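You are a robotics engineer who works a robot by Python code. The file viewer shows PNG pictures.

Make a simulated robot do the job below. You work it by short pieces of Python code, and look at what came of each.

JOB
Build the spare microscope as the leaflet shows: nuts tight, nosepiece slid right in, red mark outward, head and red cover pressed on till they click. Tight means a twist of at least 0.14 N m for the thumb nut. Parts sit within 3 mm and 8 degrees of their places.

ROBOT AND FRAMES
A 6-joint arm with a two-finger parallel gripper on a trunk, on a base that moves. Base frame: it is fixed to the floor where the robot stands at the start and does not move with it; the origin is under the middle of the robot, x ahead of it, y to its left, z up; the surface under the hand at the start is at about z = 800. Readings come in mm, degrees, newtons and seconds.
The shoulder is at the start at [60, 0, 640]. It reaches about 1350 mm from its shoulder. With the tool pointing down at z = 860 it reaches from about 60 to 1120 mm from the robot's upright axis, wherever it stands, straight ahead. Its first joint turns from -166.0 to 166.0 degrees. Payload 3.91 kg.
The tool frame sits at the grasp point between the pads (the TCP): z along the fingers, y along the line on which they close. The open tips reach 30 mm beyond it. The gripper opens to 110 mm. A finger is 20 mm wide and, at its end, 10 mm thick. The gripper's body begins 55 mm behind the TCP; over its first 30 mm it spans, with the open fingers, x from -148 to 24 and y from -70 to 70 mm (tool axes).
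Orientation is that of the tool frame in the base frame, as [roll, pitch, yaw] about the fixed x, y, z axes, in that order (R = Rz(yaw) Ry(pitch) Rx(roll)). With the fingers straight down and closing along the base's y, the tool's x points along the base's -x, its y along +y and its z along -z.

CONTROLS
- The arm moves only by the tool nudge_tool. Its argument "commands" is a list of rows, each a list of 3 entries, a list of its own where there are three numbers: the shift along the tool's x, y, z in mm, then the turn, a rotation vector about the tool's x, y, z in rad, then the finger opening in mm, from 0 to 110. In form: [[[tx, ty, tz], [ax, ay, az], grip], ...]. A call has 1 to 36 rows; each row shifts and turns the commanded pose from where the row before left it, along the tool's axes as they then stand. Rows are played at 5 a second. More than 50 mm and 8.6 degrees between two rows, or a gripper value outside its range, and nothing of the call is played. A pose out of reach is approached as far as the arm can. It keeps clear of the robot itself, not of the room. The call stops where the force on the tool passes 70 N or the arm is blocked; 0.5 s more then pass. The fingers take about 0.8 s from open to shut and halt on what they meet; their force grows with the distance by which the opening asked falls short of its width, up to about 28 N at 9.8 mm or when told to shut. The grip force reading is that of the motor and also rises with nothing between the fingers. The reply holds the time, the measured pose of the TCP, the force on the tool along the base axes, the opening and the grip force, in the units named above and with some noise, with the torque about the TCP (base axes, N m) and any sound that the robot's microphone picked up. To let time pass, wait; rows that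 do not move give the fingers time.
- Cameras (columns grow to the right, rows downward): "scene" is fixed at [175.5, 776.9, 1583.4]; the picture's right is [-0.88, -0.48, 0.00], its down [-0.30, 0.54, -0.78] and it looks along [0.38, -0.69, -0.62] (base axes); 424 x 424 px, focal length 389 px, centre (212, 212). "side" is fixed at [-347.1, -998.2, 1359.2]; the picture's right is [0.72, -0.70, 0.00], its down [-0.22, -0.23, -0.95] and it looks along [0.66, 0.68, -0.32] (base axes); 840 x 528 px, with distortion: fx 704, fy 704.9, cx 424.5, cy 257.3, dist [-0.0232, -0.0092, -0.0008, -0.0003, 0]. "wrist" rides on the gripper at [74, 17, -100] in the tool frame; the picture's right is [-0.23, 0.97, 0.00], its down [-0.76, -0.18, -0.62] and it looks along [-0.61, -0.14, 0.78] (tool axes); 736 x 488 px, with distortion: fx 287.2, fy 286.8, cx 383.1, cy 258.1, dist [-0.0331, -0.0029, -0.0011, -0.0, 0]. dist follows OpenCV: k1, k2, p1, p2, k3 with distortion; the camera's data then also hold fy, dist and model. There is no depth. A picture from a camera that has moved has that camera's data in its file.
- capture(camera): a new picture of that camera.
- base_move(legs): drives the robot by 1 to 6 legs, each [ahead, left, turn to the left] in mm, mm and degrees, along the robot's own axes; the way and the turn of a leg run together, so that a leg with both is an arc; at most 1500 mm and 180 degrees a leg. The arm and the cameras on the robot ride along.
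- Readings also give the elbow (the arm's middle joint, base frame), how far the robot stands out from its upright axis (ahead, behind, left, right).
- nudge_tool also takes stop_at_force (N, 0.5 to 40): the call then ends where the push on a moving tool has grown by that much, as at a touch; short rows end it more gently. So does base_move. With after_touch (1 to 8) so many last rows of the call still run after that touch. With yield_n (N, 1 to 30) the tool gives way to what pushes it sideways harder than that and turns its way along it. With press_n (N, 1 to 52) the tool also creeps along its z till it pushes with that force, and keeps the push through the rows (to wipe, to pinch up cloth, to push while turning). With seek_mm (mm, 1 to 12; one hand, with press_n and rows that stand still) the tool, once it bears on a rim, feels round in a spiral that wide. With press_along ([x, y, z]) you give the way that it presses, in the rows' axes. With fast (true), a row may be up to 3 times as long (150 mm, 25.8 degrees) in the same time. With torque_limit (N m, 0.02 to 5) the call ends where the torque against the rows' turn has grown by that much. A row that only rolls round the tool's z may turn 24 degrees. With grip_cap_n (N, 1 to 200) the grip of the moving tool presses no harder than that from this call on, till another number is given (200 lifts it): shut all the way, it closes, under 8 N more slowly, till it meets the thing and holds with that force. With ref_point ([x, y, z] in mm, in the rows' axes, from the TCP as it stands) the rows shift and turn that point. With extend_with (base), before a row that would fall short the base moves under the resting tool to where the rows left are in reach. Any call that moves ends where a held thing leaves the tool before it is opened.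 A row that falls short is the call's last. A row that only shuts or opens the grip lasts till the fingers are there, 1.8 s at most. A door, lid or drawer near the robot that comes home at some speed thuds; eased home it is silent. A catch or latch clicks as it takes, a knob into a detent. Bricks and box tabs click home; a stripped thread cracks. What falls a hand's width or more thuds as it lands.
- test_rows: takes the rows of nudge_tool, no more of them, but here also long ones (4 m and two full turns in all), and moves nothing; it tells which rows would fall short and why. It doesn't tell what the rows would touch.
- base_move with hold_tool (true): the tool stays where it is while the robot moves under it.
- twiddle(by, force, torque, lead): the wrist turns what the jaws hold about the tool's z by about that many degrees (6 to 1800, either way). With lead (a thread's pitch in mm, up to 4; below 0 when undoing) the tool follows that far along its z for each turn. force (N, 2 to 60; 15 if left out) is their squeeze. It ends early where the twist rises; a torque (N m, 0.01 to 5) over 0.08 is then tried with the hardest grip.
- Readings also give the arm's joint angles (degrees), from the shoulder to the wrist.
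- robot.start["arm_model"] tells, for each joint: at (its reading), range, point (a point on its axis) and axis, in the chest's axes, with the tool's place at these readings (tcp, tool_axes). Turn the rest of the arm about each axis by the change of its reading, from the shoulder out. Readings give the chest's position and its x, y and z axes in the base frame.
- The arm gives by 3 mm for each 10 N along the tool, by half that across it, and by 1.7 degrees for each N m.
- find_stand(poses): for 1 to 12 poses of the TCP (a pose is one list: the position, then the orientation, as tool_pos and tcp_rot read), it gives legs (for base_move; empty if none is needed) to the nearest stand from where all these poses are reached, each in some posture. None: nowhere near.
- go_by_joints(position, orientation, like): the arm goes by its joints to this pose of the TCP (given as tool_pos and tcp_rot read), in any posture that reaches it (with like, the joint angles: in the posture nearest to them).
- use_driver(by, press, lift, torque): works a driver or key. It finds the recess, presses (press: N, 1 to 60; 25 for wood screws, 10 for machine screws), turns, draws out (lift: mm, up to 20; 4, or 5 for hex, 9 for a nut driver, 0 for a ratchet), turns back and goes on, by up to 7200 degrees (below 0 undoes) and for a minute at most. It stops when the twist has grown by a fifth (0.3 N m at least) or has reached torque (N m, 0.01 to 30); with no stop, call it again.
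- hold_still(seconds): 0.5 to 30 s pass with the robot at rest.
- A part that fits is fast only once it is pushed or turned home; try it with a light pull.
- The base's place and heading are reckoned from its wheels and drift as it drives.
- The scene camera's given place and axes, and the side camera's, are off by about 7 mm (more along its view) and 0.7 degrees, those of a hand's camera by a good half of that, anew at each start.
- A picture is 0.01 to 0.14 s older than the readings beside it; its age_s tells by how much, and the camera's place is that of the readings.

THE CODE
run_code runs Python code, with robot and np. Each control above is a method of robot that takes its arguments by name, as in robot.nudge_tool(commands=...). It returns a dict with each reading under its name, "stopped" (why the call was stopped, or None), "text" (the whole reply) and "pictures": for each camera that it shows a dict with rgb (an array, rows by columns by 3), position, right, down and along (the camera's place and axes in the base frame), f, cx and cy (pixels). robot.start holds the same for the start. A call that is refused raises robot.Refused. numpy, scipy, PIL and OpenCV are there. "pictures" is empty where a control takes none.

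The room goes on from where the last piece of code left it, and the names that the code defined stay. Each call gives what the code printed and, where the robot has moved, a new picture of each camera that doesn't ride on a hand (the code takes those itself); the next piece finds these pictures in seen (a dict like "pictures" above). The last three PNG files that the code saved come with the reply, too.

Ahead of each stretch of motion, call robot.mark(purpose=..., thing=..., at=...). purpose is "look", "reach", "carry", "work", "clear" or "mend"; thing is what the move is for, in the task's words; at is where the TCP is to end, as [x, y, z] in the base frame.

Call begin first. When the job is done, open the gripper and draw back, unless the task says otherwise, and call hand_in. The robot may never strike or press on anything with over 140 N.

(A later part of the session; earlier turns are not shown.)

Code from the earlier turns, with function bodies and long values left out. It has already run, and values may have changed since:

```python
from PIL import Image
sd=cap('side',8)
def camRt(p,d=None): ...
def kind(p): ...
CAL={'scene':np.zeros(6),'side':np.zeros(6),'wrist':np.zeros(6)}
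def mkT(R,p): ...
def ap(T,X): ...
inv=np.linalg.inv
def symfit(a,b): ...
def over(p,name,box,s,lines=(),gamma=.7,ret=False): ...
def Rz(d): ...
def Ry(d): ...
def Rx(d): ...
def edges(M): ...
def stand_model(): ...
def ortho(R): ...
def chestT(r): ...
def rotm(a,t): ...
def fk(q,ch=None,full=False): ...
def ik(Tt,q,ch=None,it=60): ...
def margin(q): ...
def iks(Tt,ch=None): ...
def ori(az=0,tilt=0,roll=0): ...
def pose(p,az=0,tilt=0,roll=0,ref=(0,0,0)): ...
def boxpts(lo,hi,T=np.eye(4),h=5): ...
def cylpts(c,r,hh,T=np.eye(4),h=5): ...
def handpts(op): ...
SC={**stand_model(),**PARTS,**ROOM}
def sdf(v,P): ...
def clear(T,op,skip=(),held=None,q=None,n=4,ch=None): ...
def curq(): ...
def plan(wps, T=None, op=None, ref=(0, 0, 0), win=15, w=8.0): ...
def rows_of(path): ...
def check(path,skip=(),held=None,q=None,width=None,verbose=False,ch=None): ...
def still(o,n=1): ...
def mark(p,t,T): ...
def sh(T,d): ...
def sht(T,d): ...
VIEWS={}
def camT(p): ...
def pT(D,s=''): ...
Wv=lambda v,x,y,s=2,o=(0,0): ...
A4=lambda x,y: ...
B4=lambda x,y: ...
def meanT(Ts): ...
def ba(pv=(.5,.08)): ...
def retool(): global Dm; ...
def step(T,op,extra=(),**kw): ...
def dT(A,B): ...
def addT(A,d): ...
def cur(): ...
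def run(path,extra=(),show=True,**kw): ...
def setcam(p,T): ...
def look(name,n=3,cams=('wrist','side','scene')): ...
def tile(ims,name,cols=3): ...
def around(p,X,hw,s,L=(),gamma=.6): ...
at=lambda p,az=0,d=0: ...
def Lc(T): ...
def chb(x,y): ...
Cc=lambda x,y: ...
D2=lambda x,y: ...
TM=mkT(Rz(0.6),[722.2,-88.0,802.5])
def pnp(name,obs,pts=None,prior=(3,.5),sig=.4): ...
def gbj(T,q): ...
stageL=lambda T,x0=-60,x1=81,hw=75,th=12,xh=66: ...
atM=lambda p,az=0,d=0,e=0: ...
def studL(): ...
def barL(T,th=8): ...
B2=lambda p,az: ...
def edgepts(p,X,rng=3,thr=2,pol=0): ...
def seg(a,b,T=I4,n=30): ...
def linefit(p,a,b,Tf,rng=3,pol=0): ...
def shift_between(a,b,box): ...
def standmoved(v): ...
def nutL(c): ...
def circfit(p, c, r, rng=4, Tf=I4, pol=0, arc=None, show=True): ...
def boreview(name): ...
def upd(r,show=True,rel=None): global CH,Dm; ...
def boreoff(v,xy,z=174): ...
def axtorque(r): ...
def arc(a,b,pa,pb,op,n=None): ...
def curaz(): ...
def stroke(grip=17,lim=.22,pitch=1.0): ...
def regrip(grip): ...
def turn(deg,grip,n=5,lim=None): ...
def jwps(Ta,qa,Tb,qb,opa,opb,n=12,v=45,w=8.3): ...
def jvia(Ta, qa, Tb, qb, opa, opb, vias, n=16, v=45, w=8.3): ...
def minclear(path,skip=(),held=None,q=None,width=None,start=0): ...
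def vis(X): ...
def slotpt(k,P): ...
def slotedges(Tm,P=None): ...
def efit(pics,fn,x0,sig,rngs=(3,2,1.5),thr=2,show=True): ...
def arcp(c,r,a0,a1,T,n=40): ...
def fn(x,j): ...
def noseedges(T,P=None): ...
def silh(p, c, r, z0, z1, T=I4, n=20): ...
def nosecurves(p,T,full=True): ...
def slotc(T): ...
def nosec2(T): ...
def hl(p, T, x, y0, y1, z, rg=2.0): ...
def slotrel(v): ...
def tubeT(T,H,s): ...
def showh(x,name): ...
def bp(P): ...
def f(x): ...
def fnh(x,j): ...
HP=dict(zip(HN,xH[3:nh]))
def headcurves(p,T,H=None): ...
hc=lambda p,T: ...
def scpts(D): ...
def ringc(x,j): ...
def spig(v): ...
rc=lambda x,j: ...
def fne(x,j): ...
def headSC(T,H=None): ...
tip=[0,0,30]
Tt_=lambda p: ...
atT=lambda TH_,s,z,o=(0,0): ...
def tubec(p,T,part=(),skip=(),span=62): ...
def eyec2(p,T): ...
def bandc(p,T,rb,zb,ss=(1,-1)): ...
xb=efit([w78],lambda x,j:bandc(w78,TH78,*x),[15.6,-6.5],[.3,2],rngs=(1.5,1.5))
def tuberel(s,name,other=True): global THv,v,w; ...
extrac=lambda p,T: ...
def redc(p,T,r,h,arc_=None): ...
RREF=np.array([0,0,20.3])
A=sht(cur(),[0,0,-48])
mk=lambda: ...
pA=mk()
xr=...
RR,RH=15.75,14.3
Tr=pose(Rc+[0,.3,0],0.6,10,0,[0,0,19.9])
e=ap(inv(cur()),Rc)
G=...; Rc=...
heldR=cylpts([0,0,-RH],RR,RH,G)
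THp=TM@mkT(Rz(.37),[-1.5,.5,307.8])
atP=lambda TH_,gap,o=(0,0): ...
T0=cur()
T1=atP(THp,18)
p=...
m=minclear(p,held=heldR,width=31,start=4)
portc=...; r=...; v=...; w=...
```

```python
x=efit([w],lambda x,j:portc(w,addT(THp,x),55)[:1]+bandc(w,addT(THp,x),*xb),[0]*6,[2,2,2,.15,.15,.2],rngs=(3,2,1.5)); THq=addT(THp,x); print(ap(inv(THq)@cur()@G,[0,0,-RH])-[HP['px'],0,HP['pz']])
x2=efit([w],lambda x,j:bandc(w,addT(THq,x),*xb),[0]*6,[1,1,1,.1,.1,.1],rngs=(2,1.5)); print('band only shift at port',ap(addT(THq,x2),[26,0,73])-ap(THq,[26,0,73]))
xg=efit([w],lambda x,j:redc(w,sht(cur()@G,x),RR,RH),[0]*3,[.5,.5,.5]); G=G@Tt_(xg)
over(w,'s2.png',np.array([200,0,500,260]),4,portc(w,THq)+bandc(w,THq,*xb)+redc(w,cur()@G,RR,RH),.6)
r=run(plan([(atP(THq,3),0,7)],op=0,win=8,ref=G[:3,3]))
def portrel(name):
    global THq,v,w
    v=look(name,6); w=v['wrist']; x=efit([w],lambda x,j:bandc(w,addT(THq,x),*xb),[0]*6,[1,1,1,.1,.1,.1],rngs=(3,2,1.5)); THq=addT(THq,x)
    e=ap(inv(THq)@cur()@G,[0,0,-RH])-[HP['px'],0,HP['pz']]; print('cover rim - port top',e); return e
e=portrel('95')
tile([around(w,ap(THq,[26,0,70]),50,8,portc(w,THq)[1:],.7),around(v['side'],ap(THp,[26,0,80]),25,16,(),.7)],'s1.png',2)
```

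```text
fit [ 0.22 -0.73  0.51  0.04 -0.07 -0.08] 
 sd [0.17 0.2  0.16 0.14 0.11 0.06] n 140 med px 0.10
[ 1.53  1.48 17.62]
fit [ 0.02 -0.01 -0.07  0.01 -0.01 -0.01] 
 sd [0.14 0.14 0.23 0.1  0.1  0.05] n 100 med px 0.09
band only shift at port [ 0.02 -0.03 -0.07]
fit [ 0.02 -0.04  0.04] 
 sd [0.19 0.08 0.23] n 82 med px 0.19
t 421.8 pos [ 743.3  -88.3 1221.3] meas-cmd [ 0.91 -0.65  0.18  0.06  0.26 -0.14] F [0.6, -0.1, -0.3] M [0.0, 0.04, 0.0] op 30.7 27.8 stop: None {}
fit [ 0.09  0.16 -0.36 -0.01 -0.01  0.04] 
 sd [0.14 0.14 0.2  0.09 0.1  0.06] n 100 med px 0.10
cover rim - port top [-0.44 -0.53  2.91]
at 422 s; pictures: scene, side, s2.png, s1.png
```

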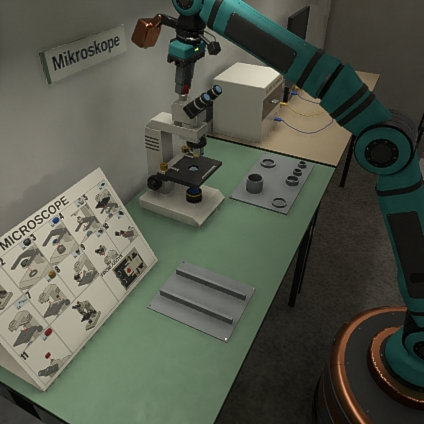

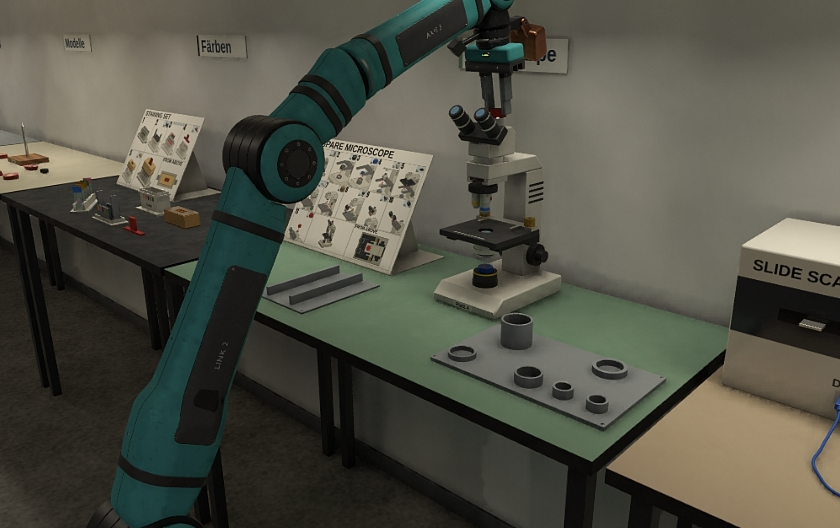

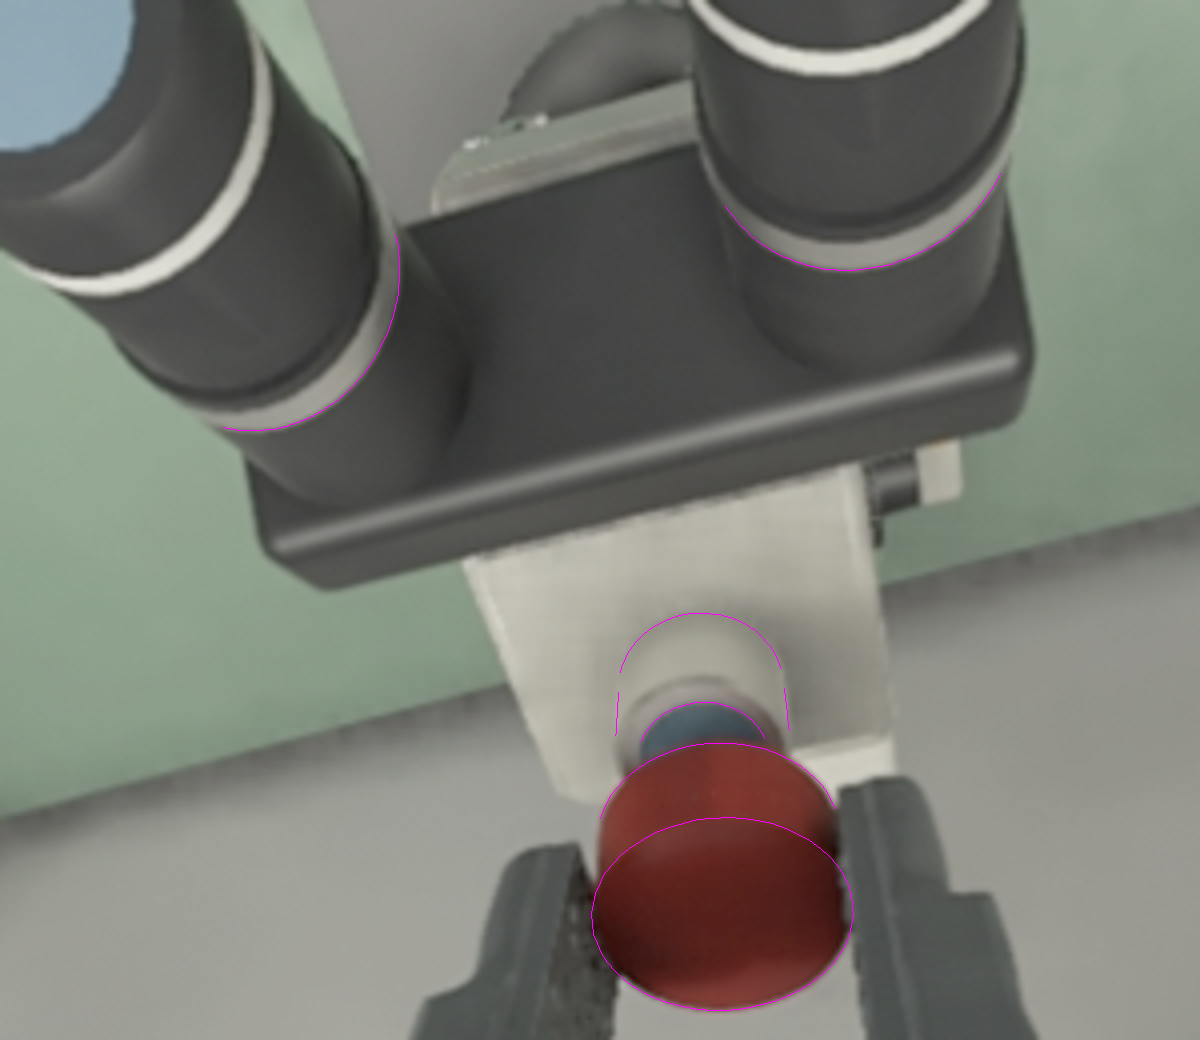

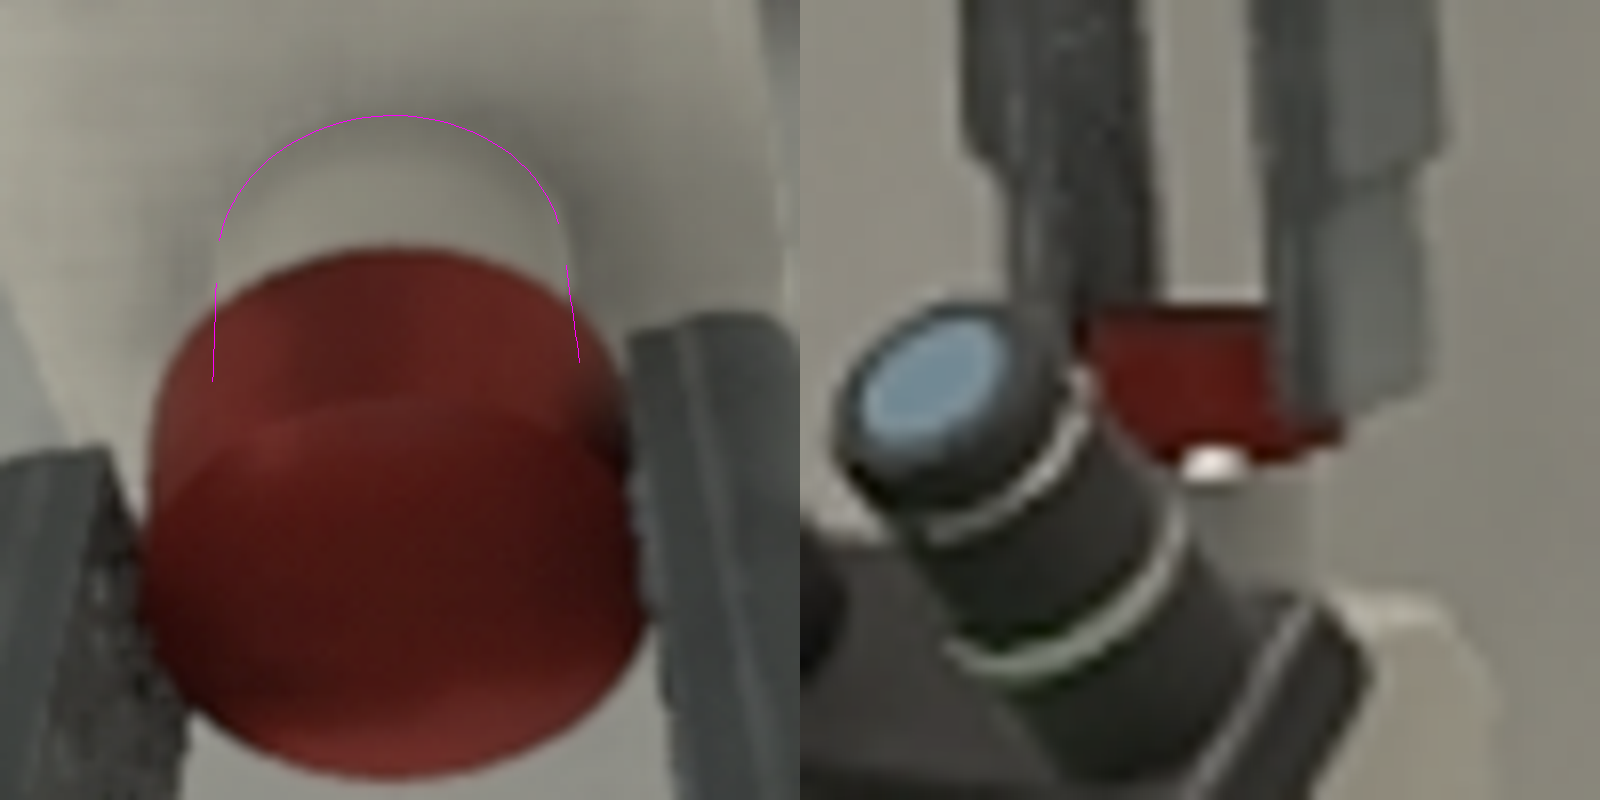

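```python
T=cur(); d=-e*[.6,.6,0]
r=run([(T,0)]+[(sh(T,d+[0,0,-z]),0) for z in(1.5,3,4.5,6,8,10,12,13.5,14.8)],stop_at_force=6)
e=portrel('96'); xg=efit([w],lambda x,j:redc(w,cur()@G@mkT(Ry(x[3]),x[:3]),RR,RH),[0]*4,[.5,.5,.5,2])
tile([around(w,ap(THq,[26,0,70]),50,8,portc(w,THq)[1:]+redc(w,cur()@G,RR,RH),.7),around(v['side'],ap(THp,[26,0,80]),25,16,(),.7)],'s1.png',2)
```

```text
t 424.0 pos [ 743.1  -86.6 1211.2] meas-cmd None F [-1.3, 0.4, 1.8] M [-0.01, 0.03, 0.0] op 30.7 27.9 stop: stopped in row 9: the force on the tool changed by as much as was asked; the commanded pose now lies on the row's line, as far along as the tool got {}
fit [ 0.34  1.33 -0.25  0.01 -0.01 -0.04] 
 sd [0.14 0.14 0.19 0.09 0.1  0.06] n 100 med px 0.09
cover rim - port top [-1.09 -0.04 -6.95]
fit [-0.01  0.04  0.05  0.16] 
 sd [0.19 0.08 0.24 0.34] n 84 med px 0.10
at 424 s; pictures: scene, side, s1.png
```

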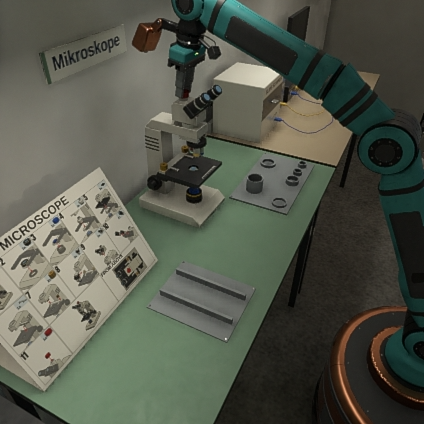

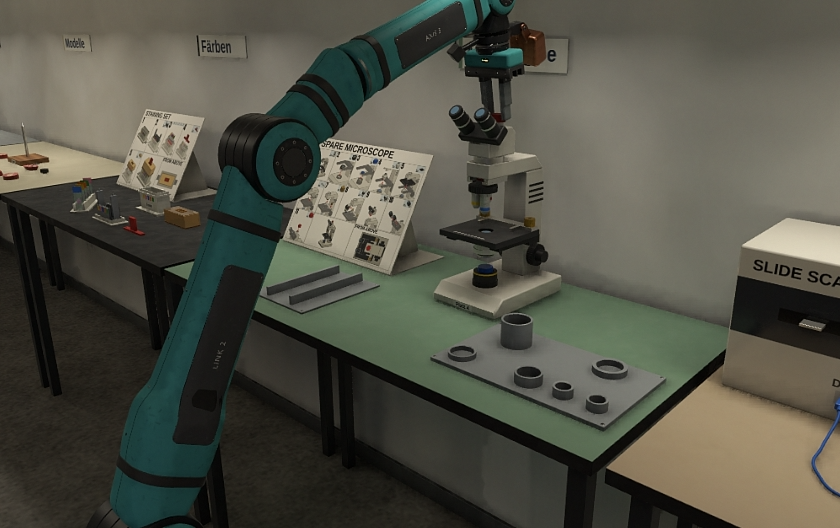

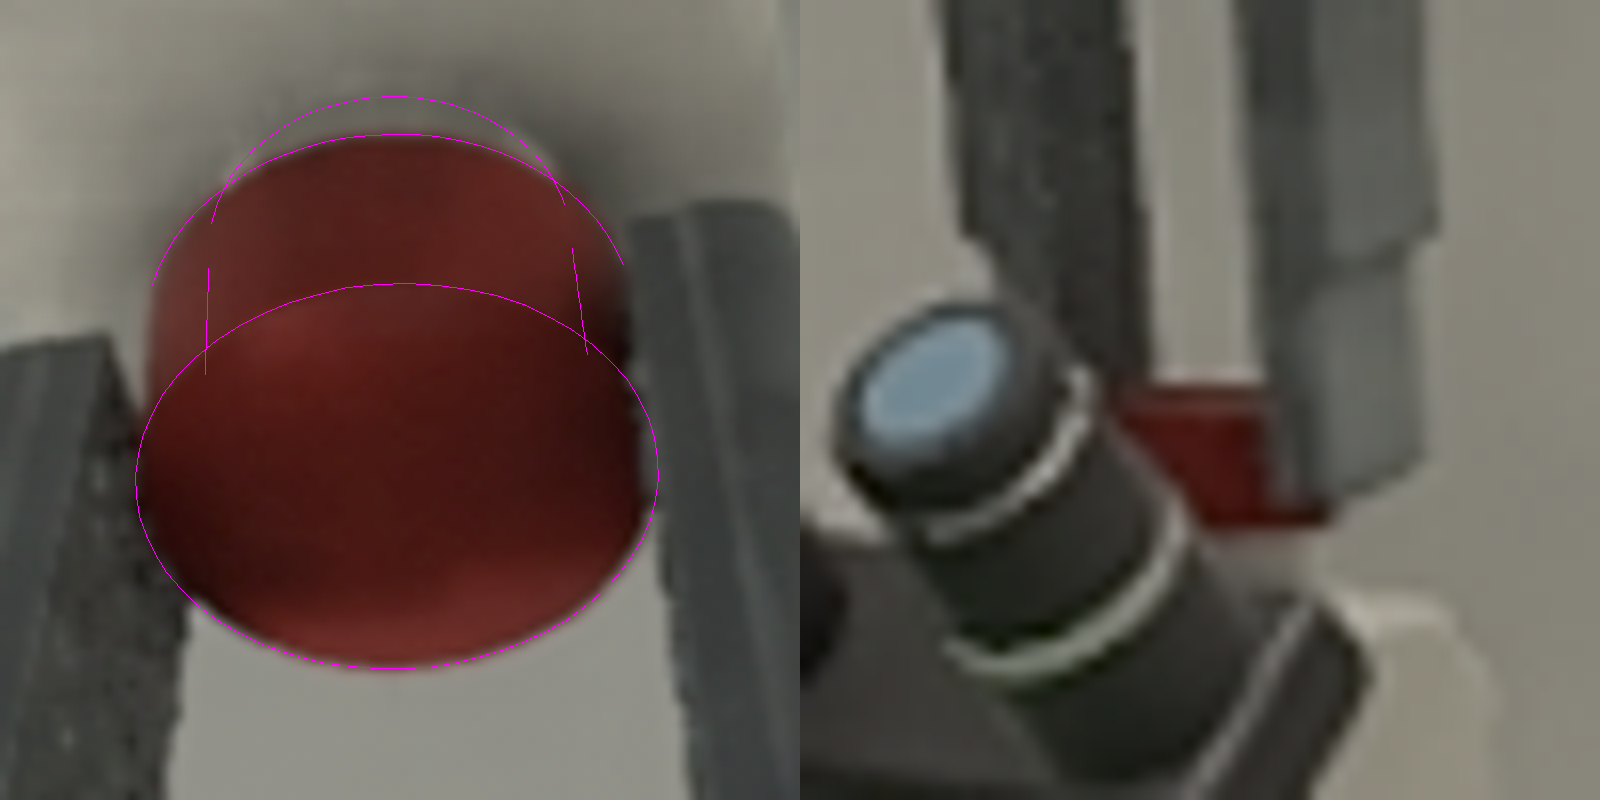

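```python
mark('work','red cover',atP(THq,-11.5)); T=cur()
r=run([(T,0)]+[(sh(T,[.02*z,0,-z]),0) for z in np.arange(1.4,8.5,1.4)],still(0,2),stop_at_force=25)
e=portrel('97'); xg=efit([w],lambda x,j:redc(w,cur()@G@mkT(Ry(x[3]),x[:3]),RR,RH),[0]*4,[.5,.5,.5,2])
tile([around(w,ap(THq,[26,0,70]),50,8,redc(w,cur()@G,RR,RH),.7),around(v['side'],ap(THp,[26,0,80]),25,16,(),.7)],'s1.png',2)
```

```text
t 425.8 pos [ 742.9  -87.2 1209.2] meas-cmd [-0.4  -0.71  7.52 -0.04 -0.62  0.05] F [2.8, 3.3, 18.4] M [0.03, -0.1, 0.02] op 30.7 27.9 stop: None {'mean force': [2.91, 3.1, 17.04], 'heard': 'snap'}
fit [ 0.53 -0.85 -0.72  0.02 -0.01 -0.01] 
 sd [0.14 0.14 0.18 0.09 0.1  0.06] n 100 med px 0.10
cover rim - port top [-1.46  0.23 -8.21]
fit [0.02 0.09 0.15 0.69] 
 sd [0.19 0.08 0.24 0.37] n 81 med px 0.10
at 426 s; pictures: scene, side, s1.png
```

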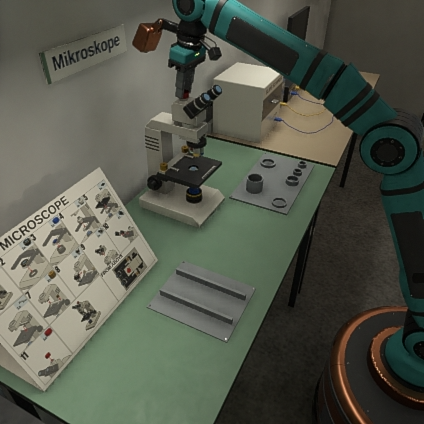

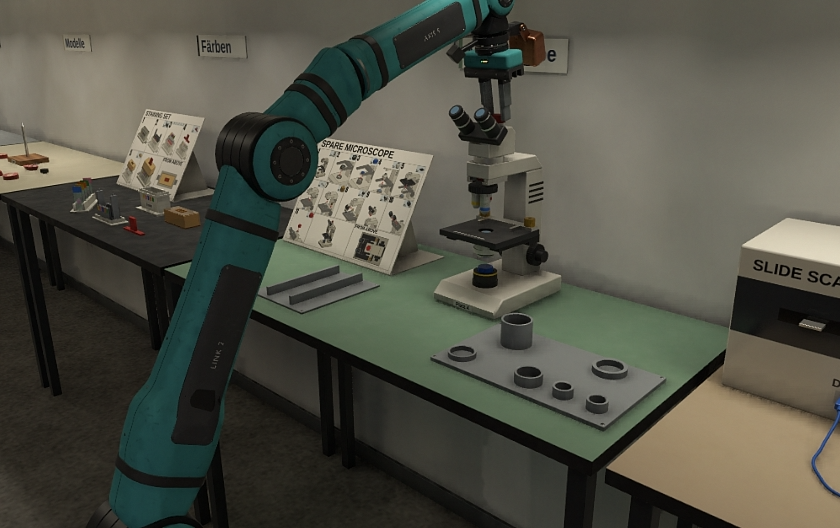

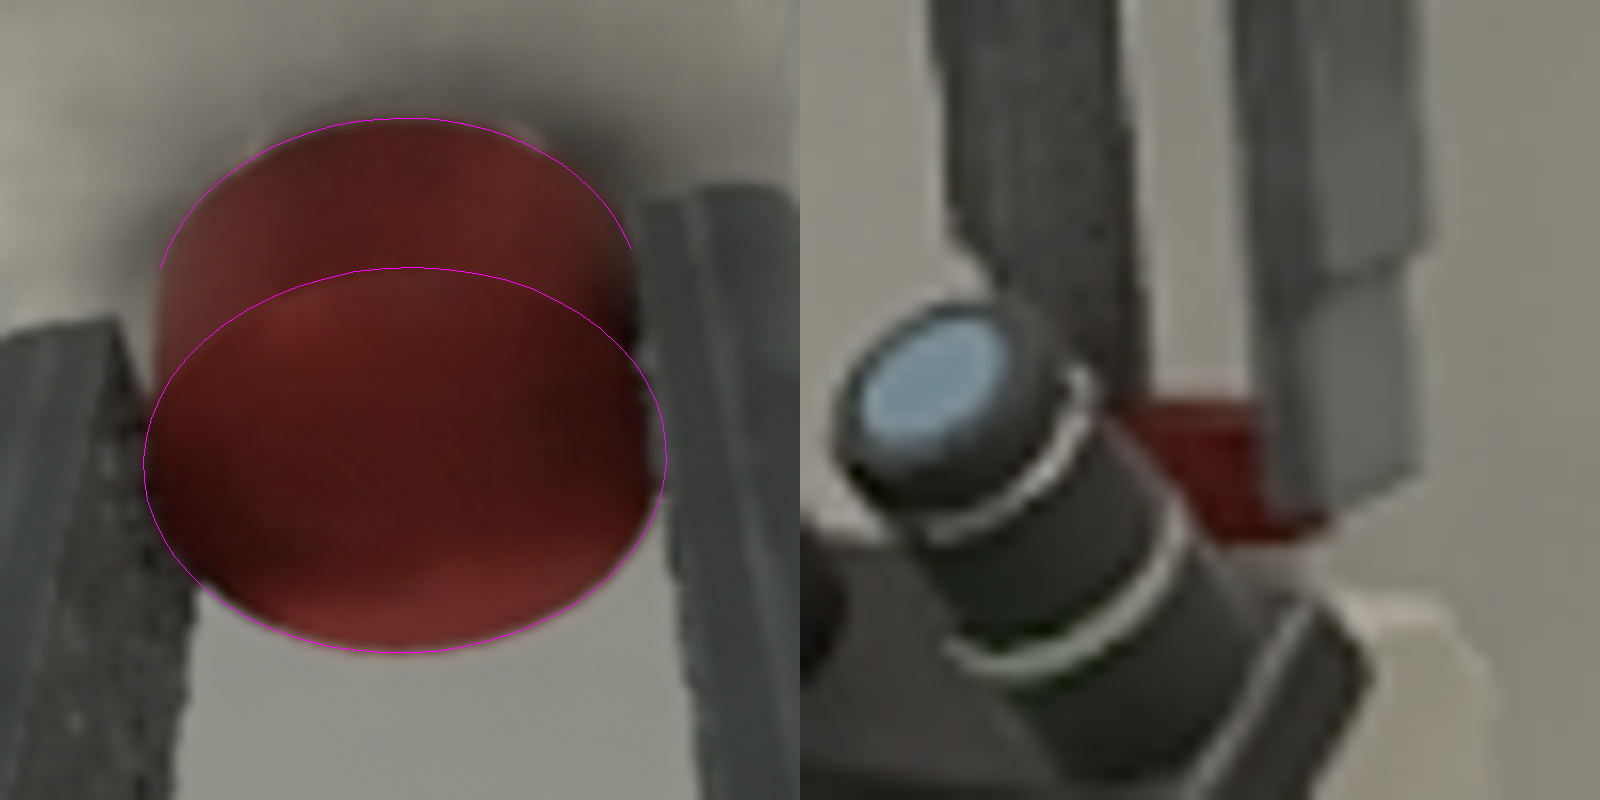

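```python
T=cur()
r=run([(T,0)]+[(sh(T,[0,.05*z,z]),0) for z in (2.8,5.2,6.7)],still(0,2))
e=portrel('98'); xg=efit([w],lambda x,j:redc(w,cur()@G@mkT(Ry(x[3]),x[:3]),RR,RH),[0]*4,[.5,.5,.5,2])
```

```text
t 426.9 pos [ 743.5  -86.6 1210.9] meas-cmd [ 0.36 -0.32  0.61 -0.05  0.14  0.06] F [-8.4, 1.5, 0.2] M [0.03, 0.12, 0.04] op 30.7 27.9 stop: None {'mean force': [-7.72, 1.5, 0.47]}
fit [ 0.32  0.51  1.54 -0.    0.    0.01] 
 sd [0.14 0.14 0.18 0.09 0.1  0.06] n 100 med px 0.10
cover rim - port top [-1.49  0.27 -8.  ]
fit [-0.07  0.09  0.22  0.29] 
 sd [0.19 0.08 0.25 0.41] n 81 med px 0.11
at 427 s; pictures: scene, side
```

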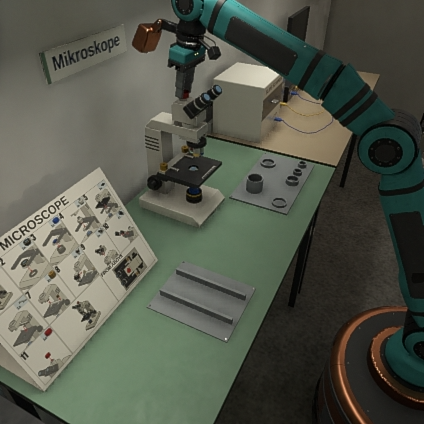

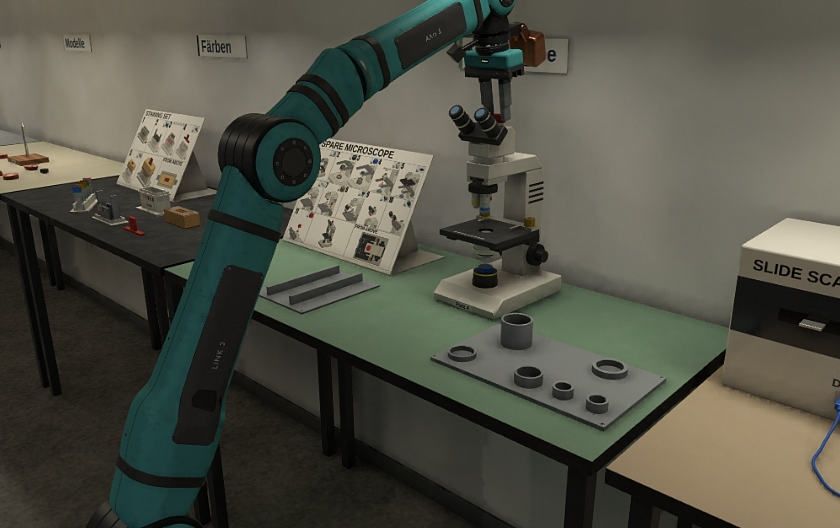

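```python
r=step(sh(cur(),[-.8,.1,1.3]),0,still(0,2))
e=portrel('99'); xg=efit([w],lambda x,j:redc(w,cur()@G@mkT(Ry(x[3]),x[:3]),RR,RH),[0]*4,[.5,.5,.5,2])
SC['redOn']=('c',np.array([0,0,-RH]),RR,RH,cur()@G)
P0=ap(cur(),tip)
A=pose(P0+[0,0,34],1,14,0,tip); B=pose(P0+[-45,-70,62],5,30,0,tip); Fin=pose([560,-250,1190],25,55,0,tip)
mk=lambda:plan([(A,56,20),(B,66,36),(Fin,80,42)],op=50,ref=tip)
check(mk(),verbose=True)
```

```text
t 427.6 pos [ 743.6  -86.5 1210.4] meas-cmd [ 1.22 -0.41 -0.67 -0.06  0.21  0.05] F [-6.6, 0.9, -1.3] M [0.08, 0.14, 0.04] op 30.7 27.6 stop: None {'mean force': [-7.25, 0.68, -1.89]}
fit [-0.05  0.04 -0.35  0.   -0.01  0.02] 
 sd [0.14 0.14 0.18 0.09 0.1  0.06] n 100 med px 0.10
cover rim - port top [-1.48  0.27 -8.18]
fit [-0.07  0.08  0.2   0.24] 
 sd [0.19 0.08 0.25 0.4 ] n 80 med px 0.11
0 [ 744.  -87. 1210.] [ -2.  22.   0.  47.   0. 101.   1.] [(9.1, 'fR', 'redOn'), (9.4, 'fL', 'redOn')]
1 [ 743.  -87. 1218.] [ -2.  22.   0.  46.   0. 101.   1.] [(9.8, 'fR', 'redOn'), (10.0, 'fL', 'redOn')]
2 [ 741.  -88. 1235.] [ -2.  22.   0.  45.  -0. 101.   1.] [(18.6, 'fL', 'redOn'), (19.7, 'fR', 'redOn')]
3 [ 729. -103. 1250.] [-0. 18.  0. 48.  1. 95. -1.] [(29.3, 'fL', 'redOn'), (37.4, 'fL', 'head3')]
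4 [ 708. -131. 1260.] [ 2. 13.  0. 55.  2. 87. -5.] [(44.3, 'fL', 'redOn'), (45.1, 'fL', 'eyeR')]
5 [ 684. -158. 1264.] [  5.   8.   0.  63.   6.  79. -10.] [(28.9, 'fL', 'eyeR'), (41.2, 'fL', 'tubeR')]
6 [ 652. -182. 1254.] [  9.   3.   0.  72.  12.  72. -19.] [(20.4, 'fL', 'eyeR'), (48.1, 'fL', 'tubeR')]
7 [ 617. -206. 1240.] [ 14.  -2.   0.  80.  21.  66. -30.] [(40.0, 'fL', 'eyeR')]
8 [ 582. -230. 1226.] [ 19.  -6.   0.  87.  32.  62. -43.] []
9 [ 550. -252. 1213.] [ 25.  -9.   0.  93.  42.  62. -57.] []
10 [ 538. -260. 1207.] [ 27. -10.   0.  95.  46.  63. -62.] []
rows 10 ikerr 0.0001 jointmargin 14 maxdq 13 qend [ 27. -10.   0.  95.  46.  63. -62.] [(9.1, 0, 'fR', 'redOn'), (9.4, 0, 'fL', 'redOn'), (11.6, 0, 'fR', 'head3'), (13.9, 0, 'fL', 'head3'), (14.1, 0, 'fR', 'head'), (14.3, 0, 'fL', 'head')]
at 428 s; pictures: scene, side
```

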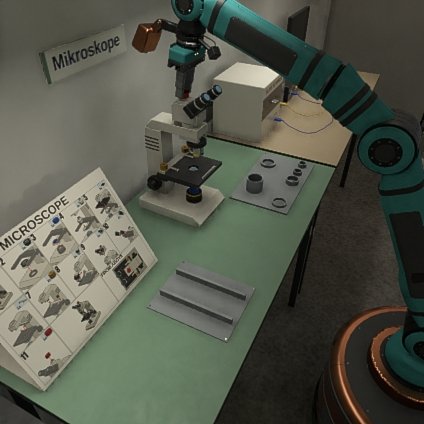

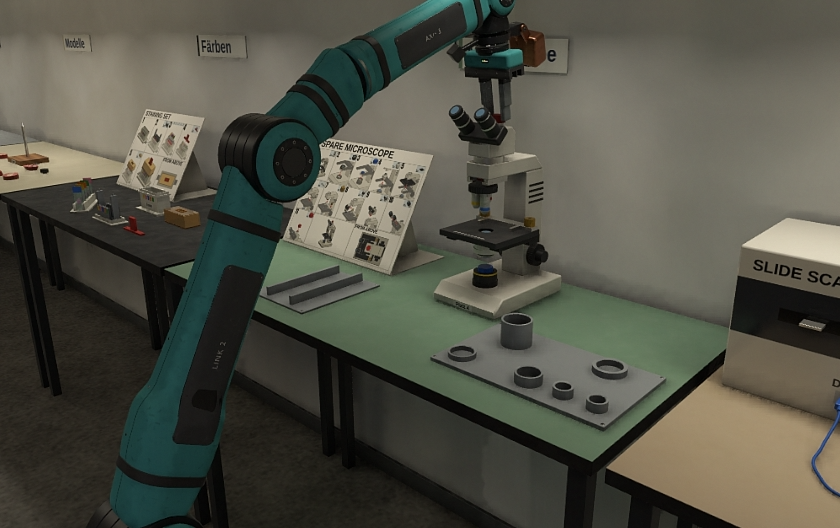

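```python
A=pose(P0+[0,0,36],1,14,0,tip); B=pose(P0+[-50,-8,72],2,26,0,tip); Fin=pose([520,-125,1235],6,42,0,tip)
mk=lambda:plan([(A,56,20),(B,66,34),(Fin,80,42)],op=50,ref=tip)
check(mk()); m=minclear(mk(),start=3); print(m)
if m[0]>20:
    mark('clear','red cover',Fin); r=run([(cur(),0)],still(50,1)); r=run(mk())
    v=look('100',8); w=v['wrist']
    around(v['side'],ap(TM,[20,0,200]),125,6,(),.7).save('s1.png')
    over(w,None,np.array([0,0,736,488]),2.2,(),.7,True).rotate(180).save('s2.png')
    around(v['scene'],ap(TM,[20,0,200]),85,8,(),.7).save('s3.png')
```

```text
rows 10 ikerr 0.0001 jointmargin 14 maxdq 8 qend [  4. -14.   0.  90.   8.  63. -11.] [(9.1, 0, 'fR', 'redOn'), (9.4, 0, 'fL', 'redOn'), (11.6, 0, 'fR', 'head3'), (13.9, 0, 'fL', 'head3'), (14.1, 0, 'fR', 'head'), (14.3, 0, 'fL', 'head')]
(34.7, 'fL', 'eyeL', 5)
t 429.1 pos [ 743.3  -87.3 1209.8] meas-cmd [ 0.65 -1.65 -1.31  0.07  0.34  0.14] F [-0.2, 0.3, 0.5] M [0.02, 0.0, 0.0] op 50.2 0.1 stop: None {'mean force': [-1.12, 0.03, 0.23]}
t 431.6 pos [ 501.1 -124.3 1257.5] meas-cmd [ 2.33  1.62  0.44 -0.23 -0.12 -0.21] F [-0.4, 0.4, 0.3] M [0.03, 0.0, -0.01] op 78.6 0.0 stop: None {}
at 432 s; pictures: scene, side, s1.png, s2.png, s3.png
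```

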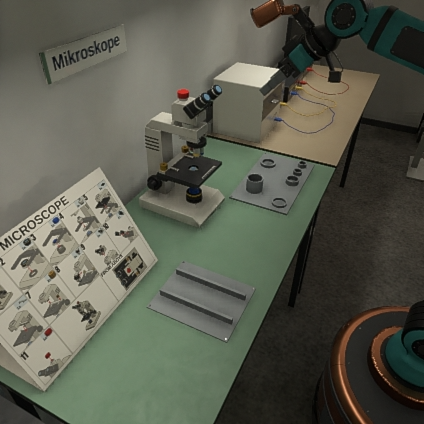

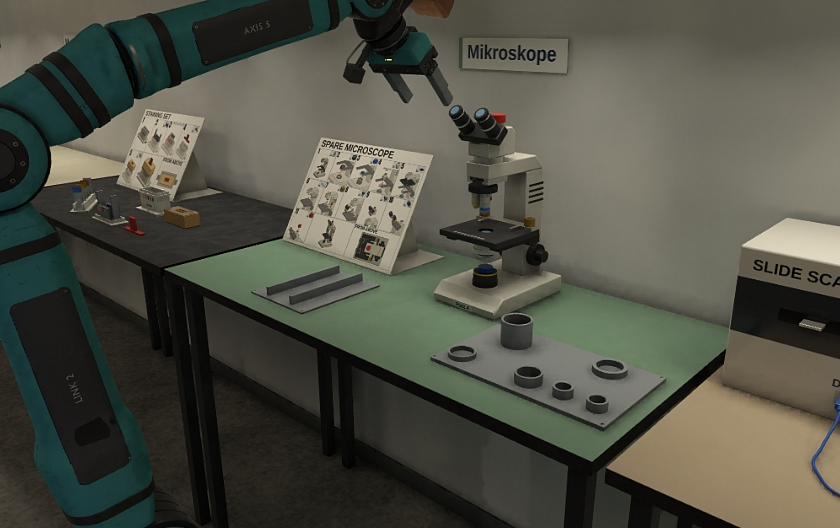

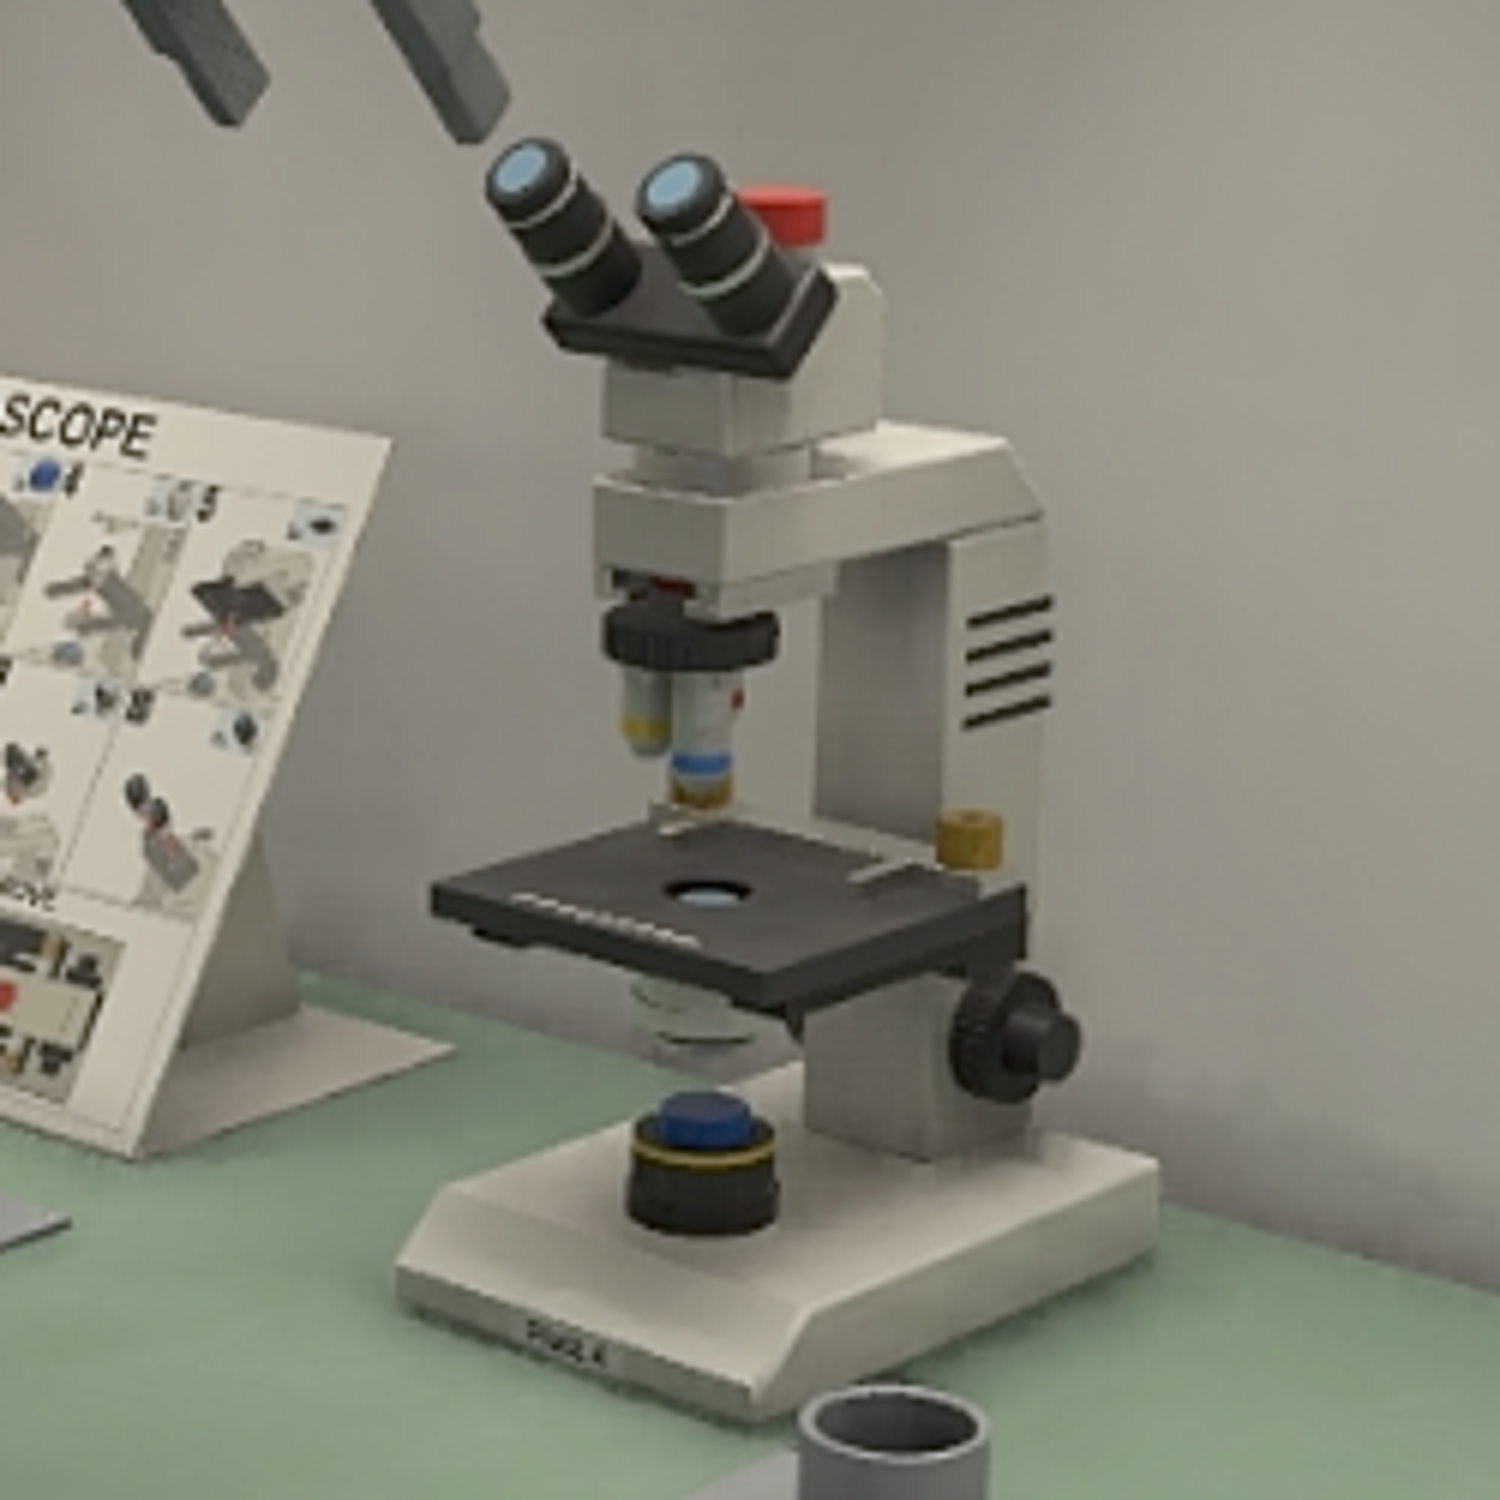

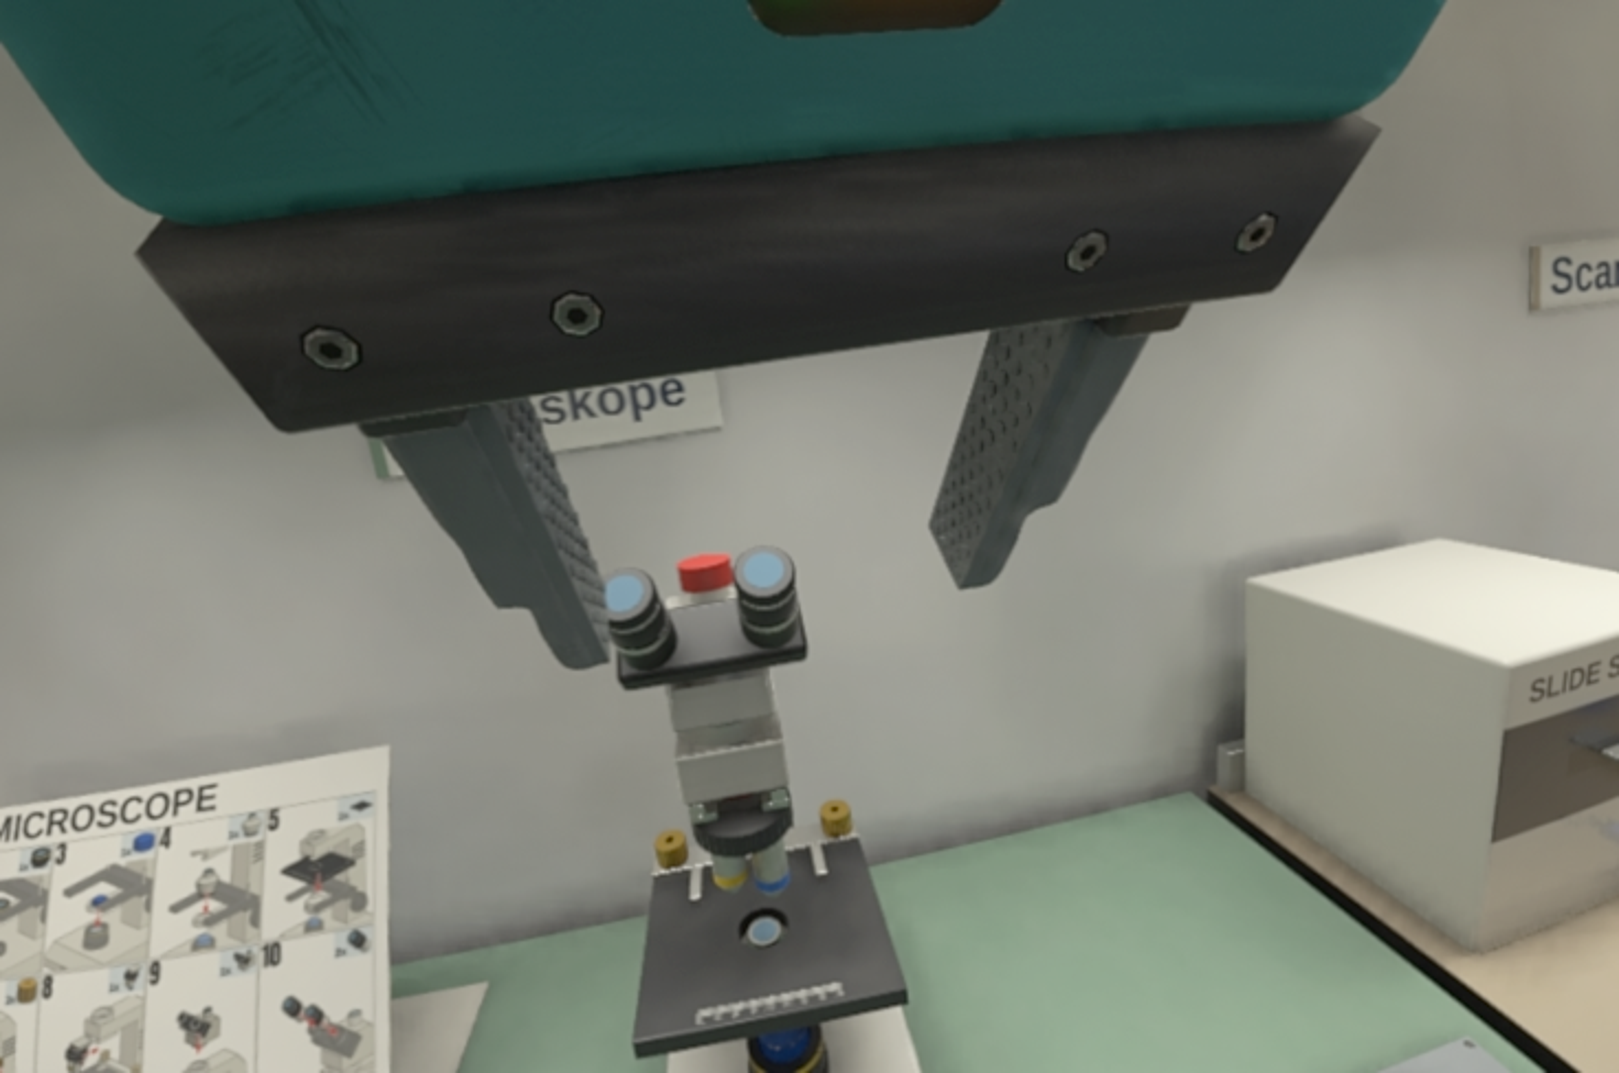

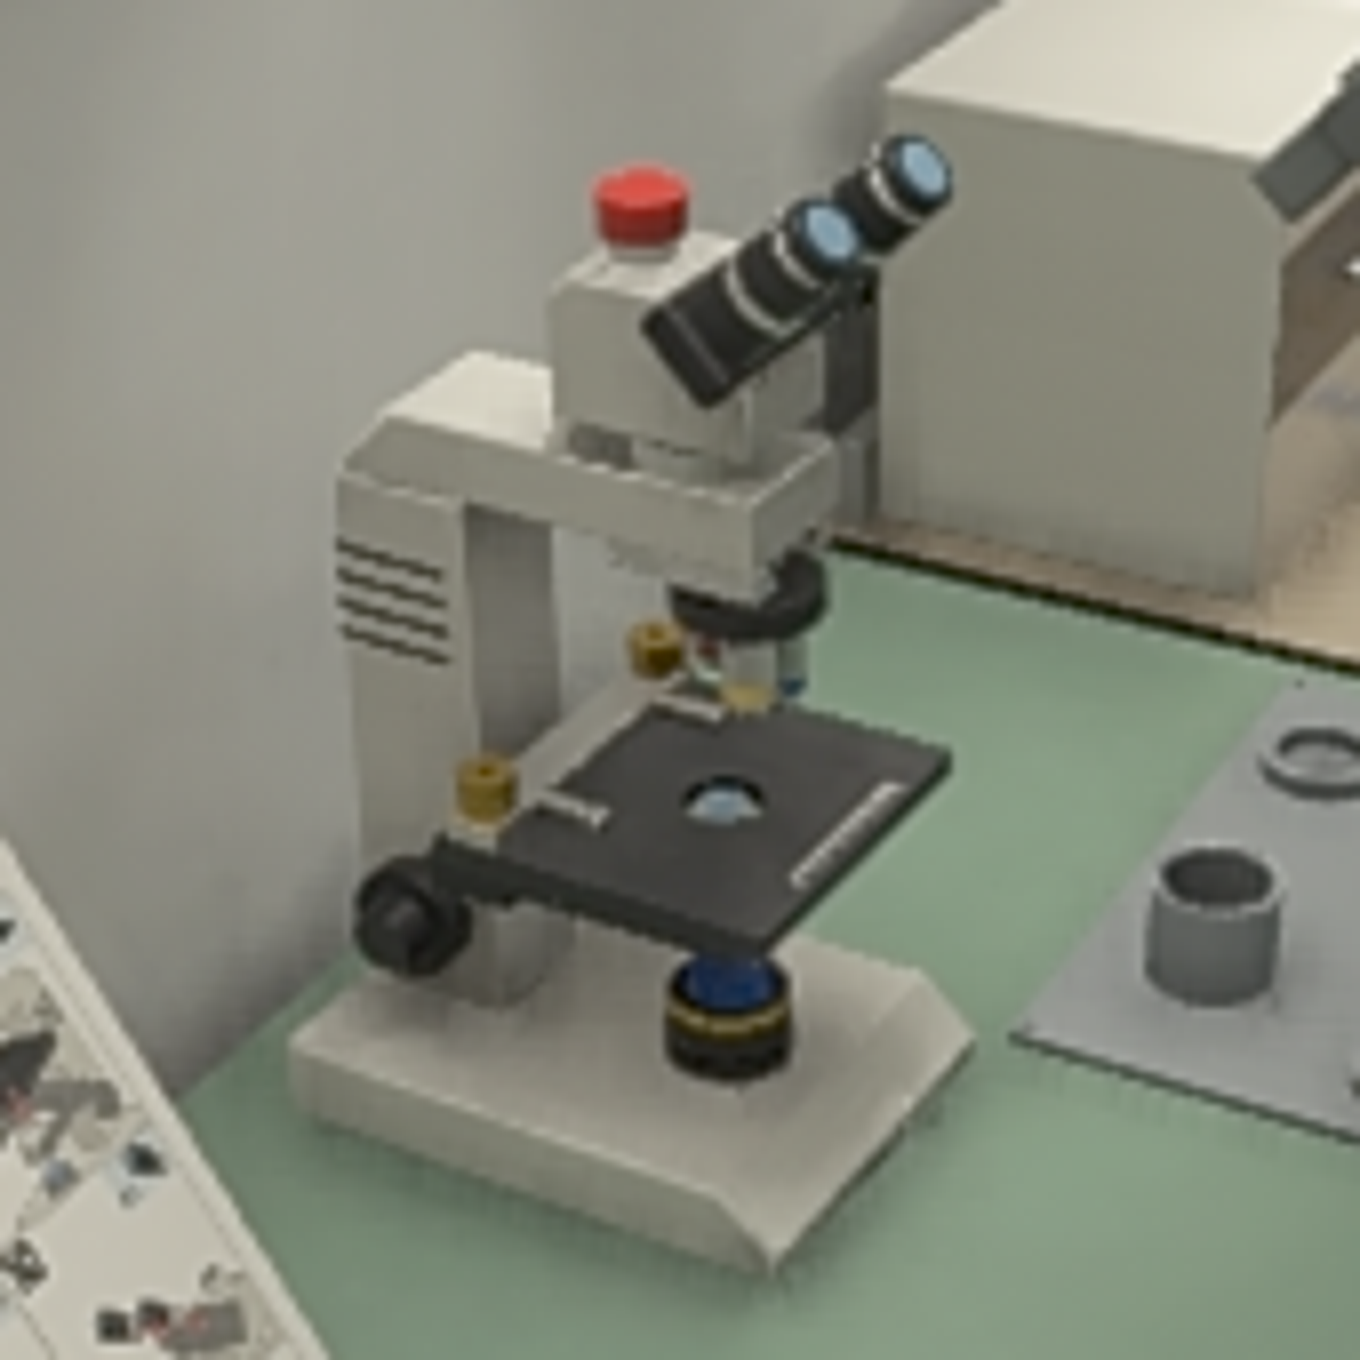

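```python
s_=v['side']
fn_=lambda p:(lambda x,j:silh(p,[x[0],0],x[1],242,249,TM,8))
for k in('69','100'): efit([VIEWS[k]['side']],fn_(VIEWS[k]['side']),[-12.5,29],[3,2],rngs=(2,1.5))
x=efit([w],lambda x,j:slotc(sht(TM,x))[:2]+bandc(w,sht(THp,x),*xb),[0,0,0],[2,2,2])
Tn0=TM@mkT(np.eye(3),[1,.3,267]); pics2=[s_,v['scene'],w]
xr=efit(pics2[:2],lambda x,j:redc(pics2[j],sht(TM,x),15.9,14.4) if j else [arcp([0,0,0],15.9,-70,60,sht(TM,x),25),arcp([0,0,-14.4],15.9,-110,-50,sht(TM,x),15)],[26,0,386],[2,2,2],rngs=(2,1.5,1))
dif=np.abs(s_['rgb'].astype(float)-sd['rgb'].astype(float)).mean(2)
Image.fromarray(np.clip(dif*4,0,255).astype(np.uint8)).resize((1680,1056)).save('s1.png')
tile([around(s_,ap(TM,[-5,0,250]),40,10,noseedges(Tn0),.7),around(w,ap(TM,[0,0,370]),57,7,(),.7).rotate(180)],'s2.png',2)
```

```text
fit [-12.59  29.39] 
 sd [0.47 0.3 ] n 16 med px 0.01
fit [-12.57  29.38] 
 sd [0.47 0.3 ] n 16 med px 0.01
fit [1.66 0.22 0.61] 
 sd [1.34 0.19 0.49] n 92 med px 0.11
fit [ 26.01   1.1  386.21] 
 sd [0.44 0.43 0.2 ] n 111 med px 0.16
at 432 s; pictures: s1.png, s2.png
```

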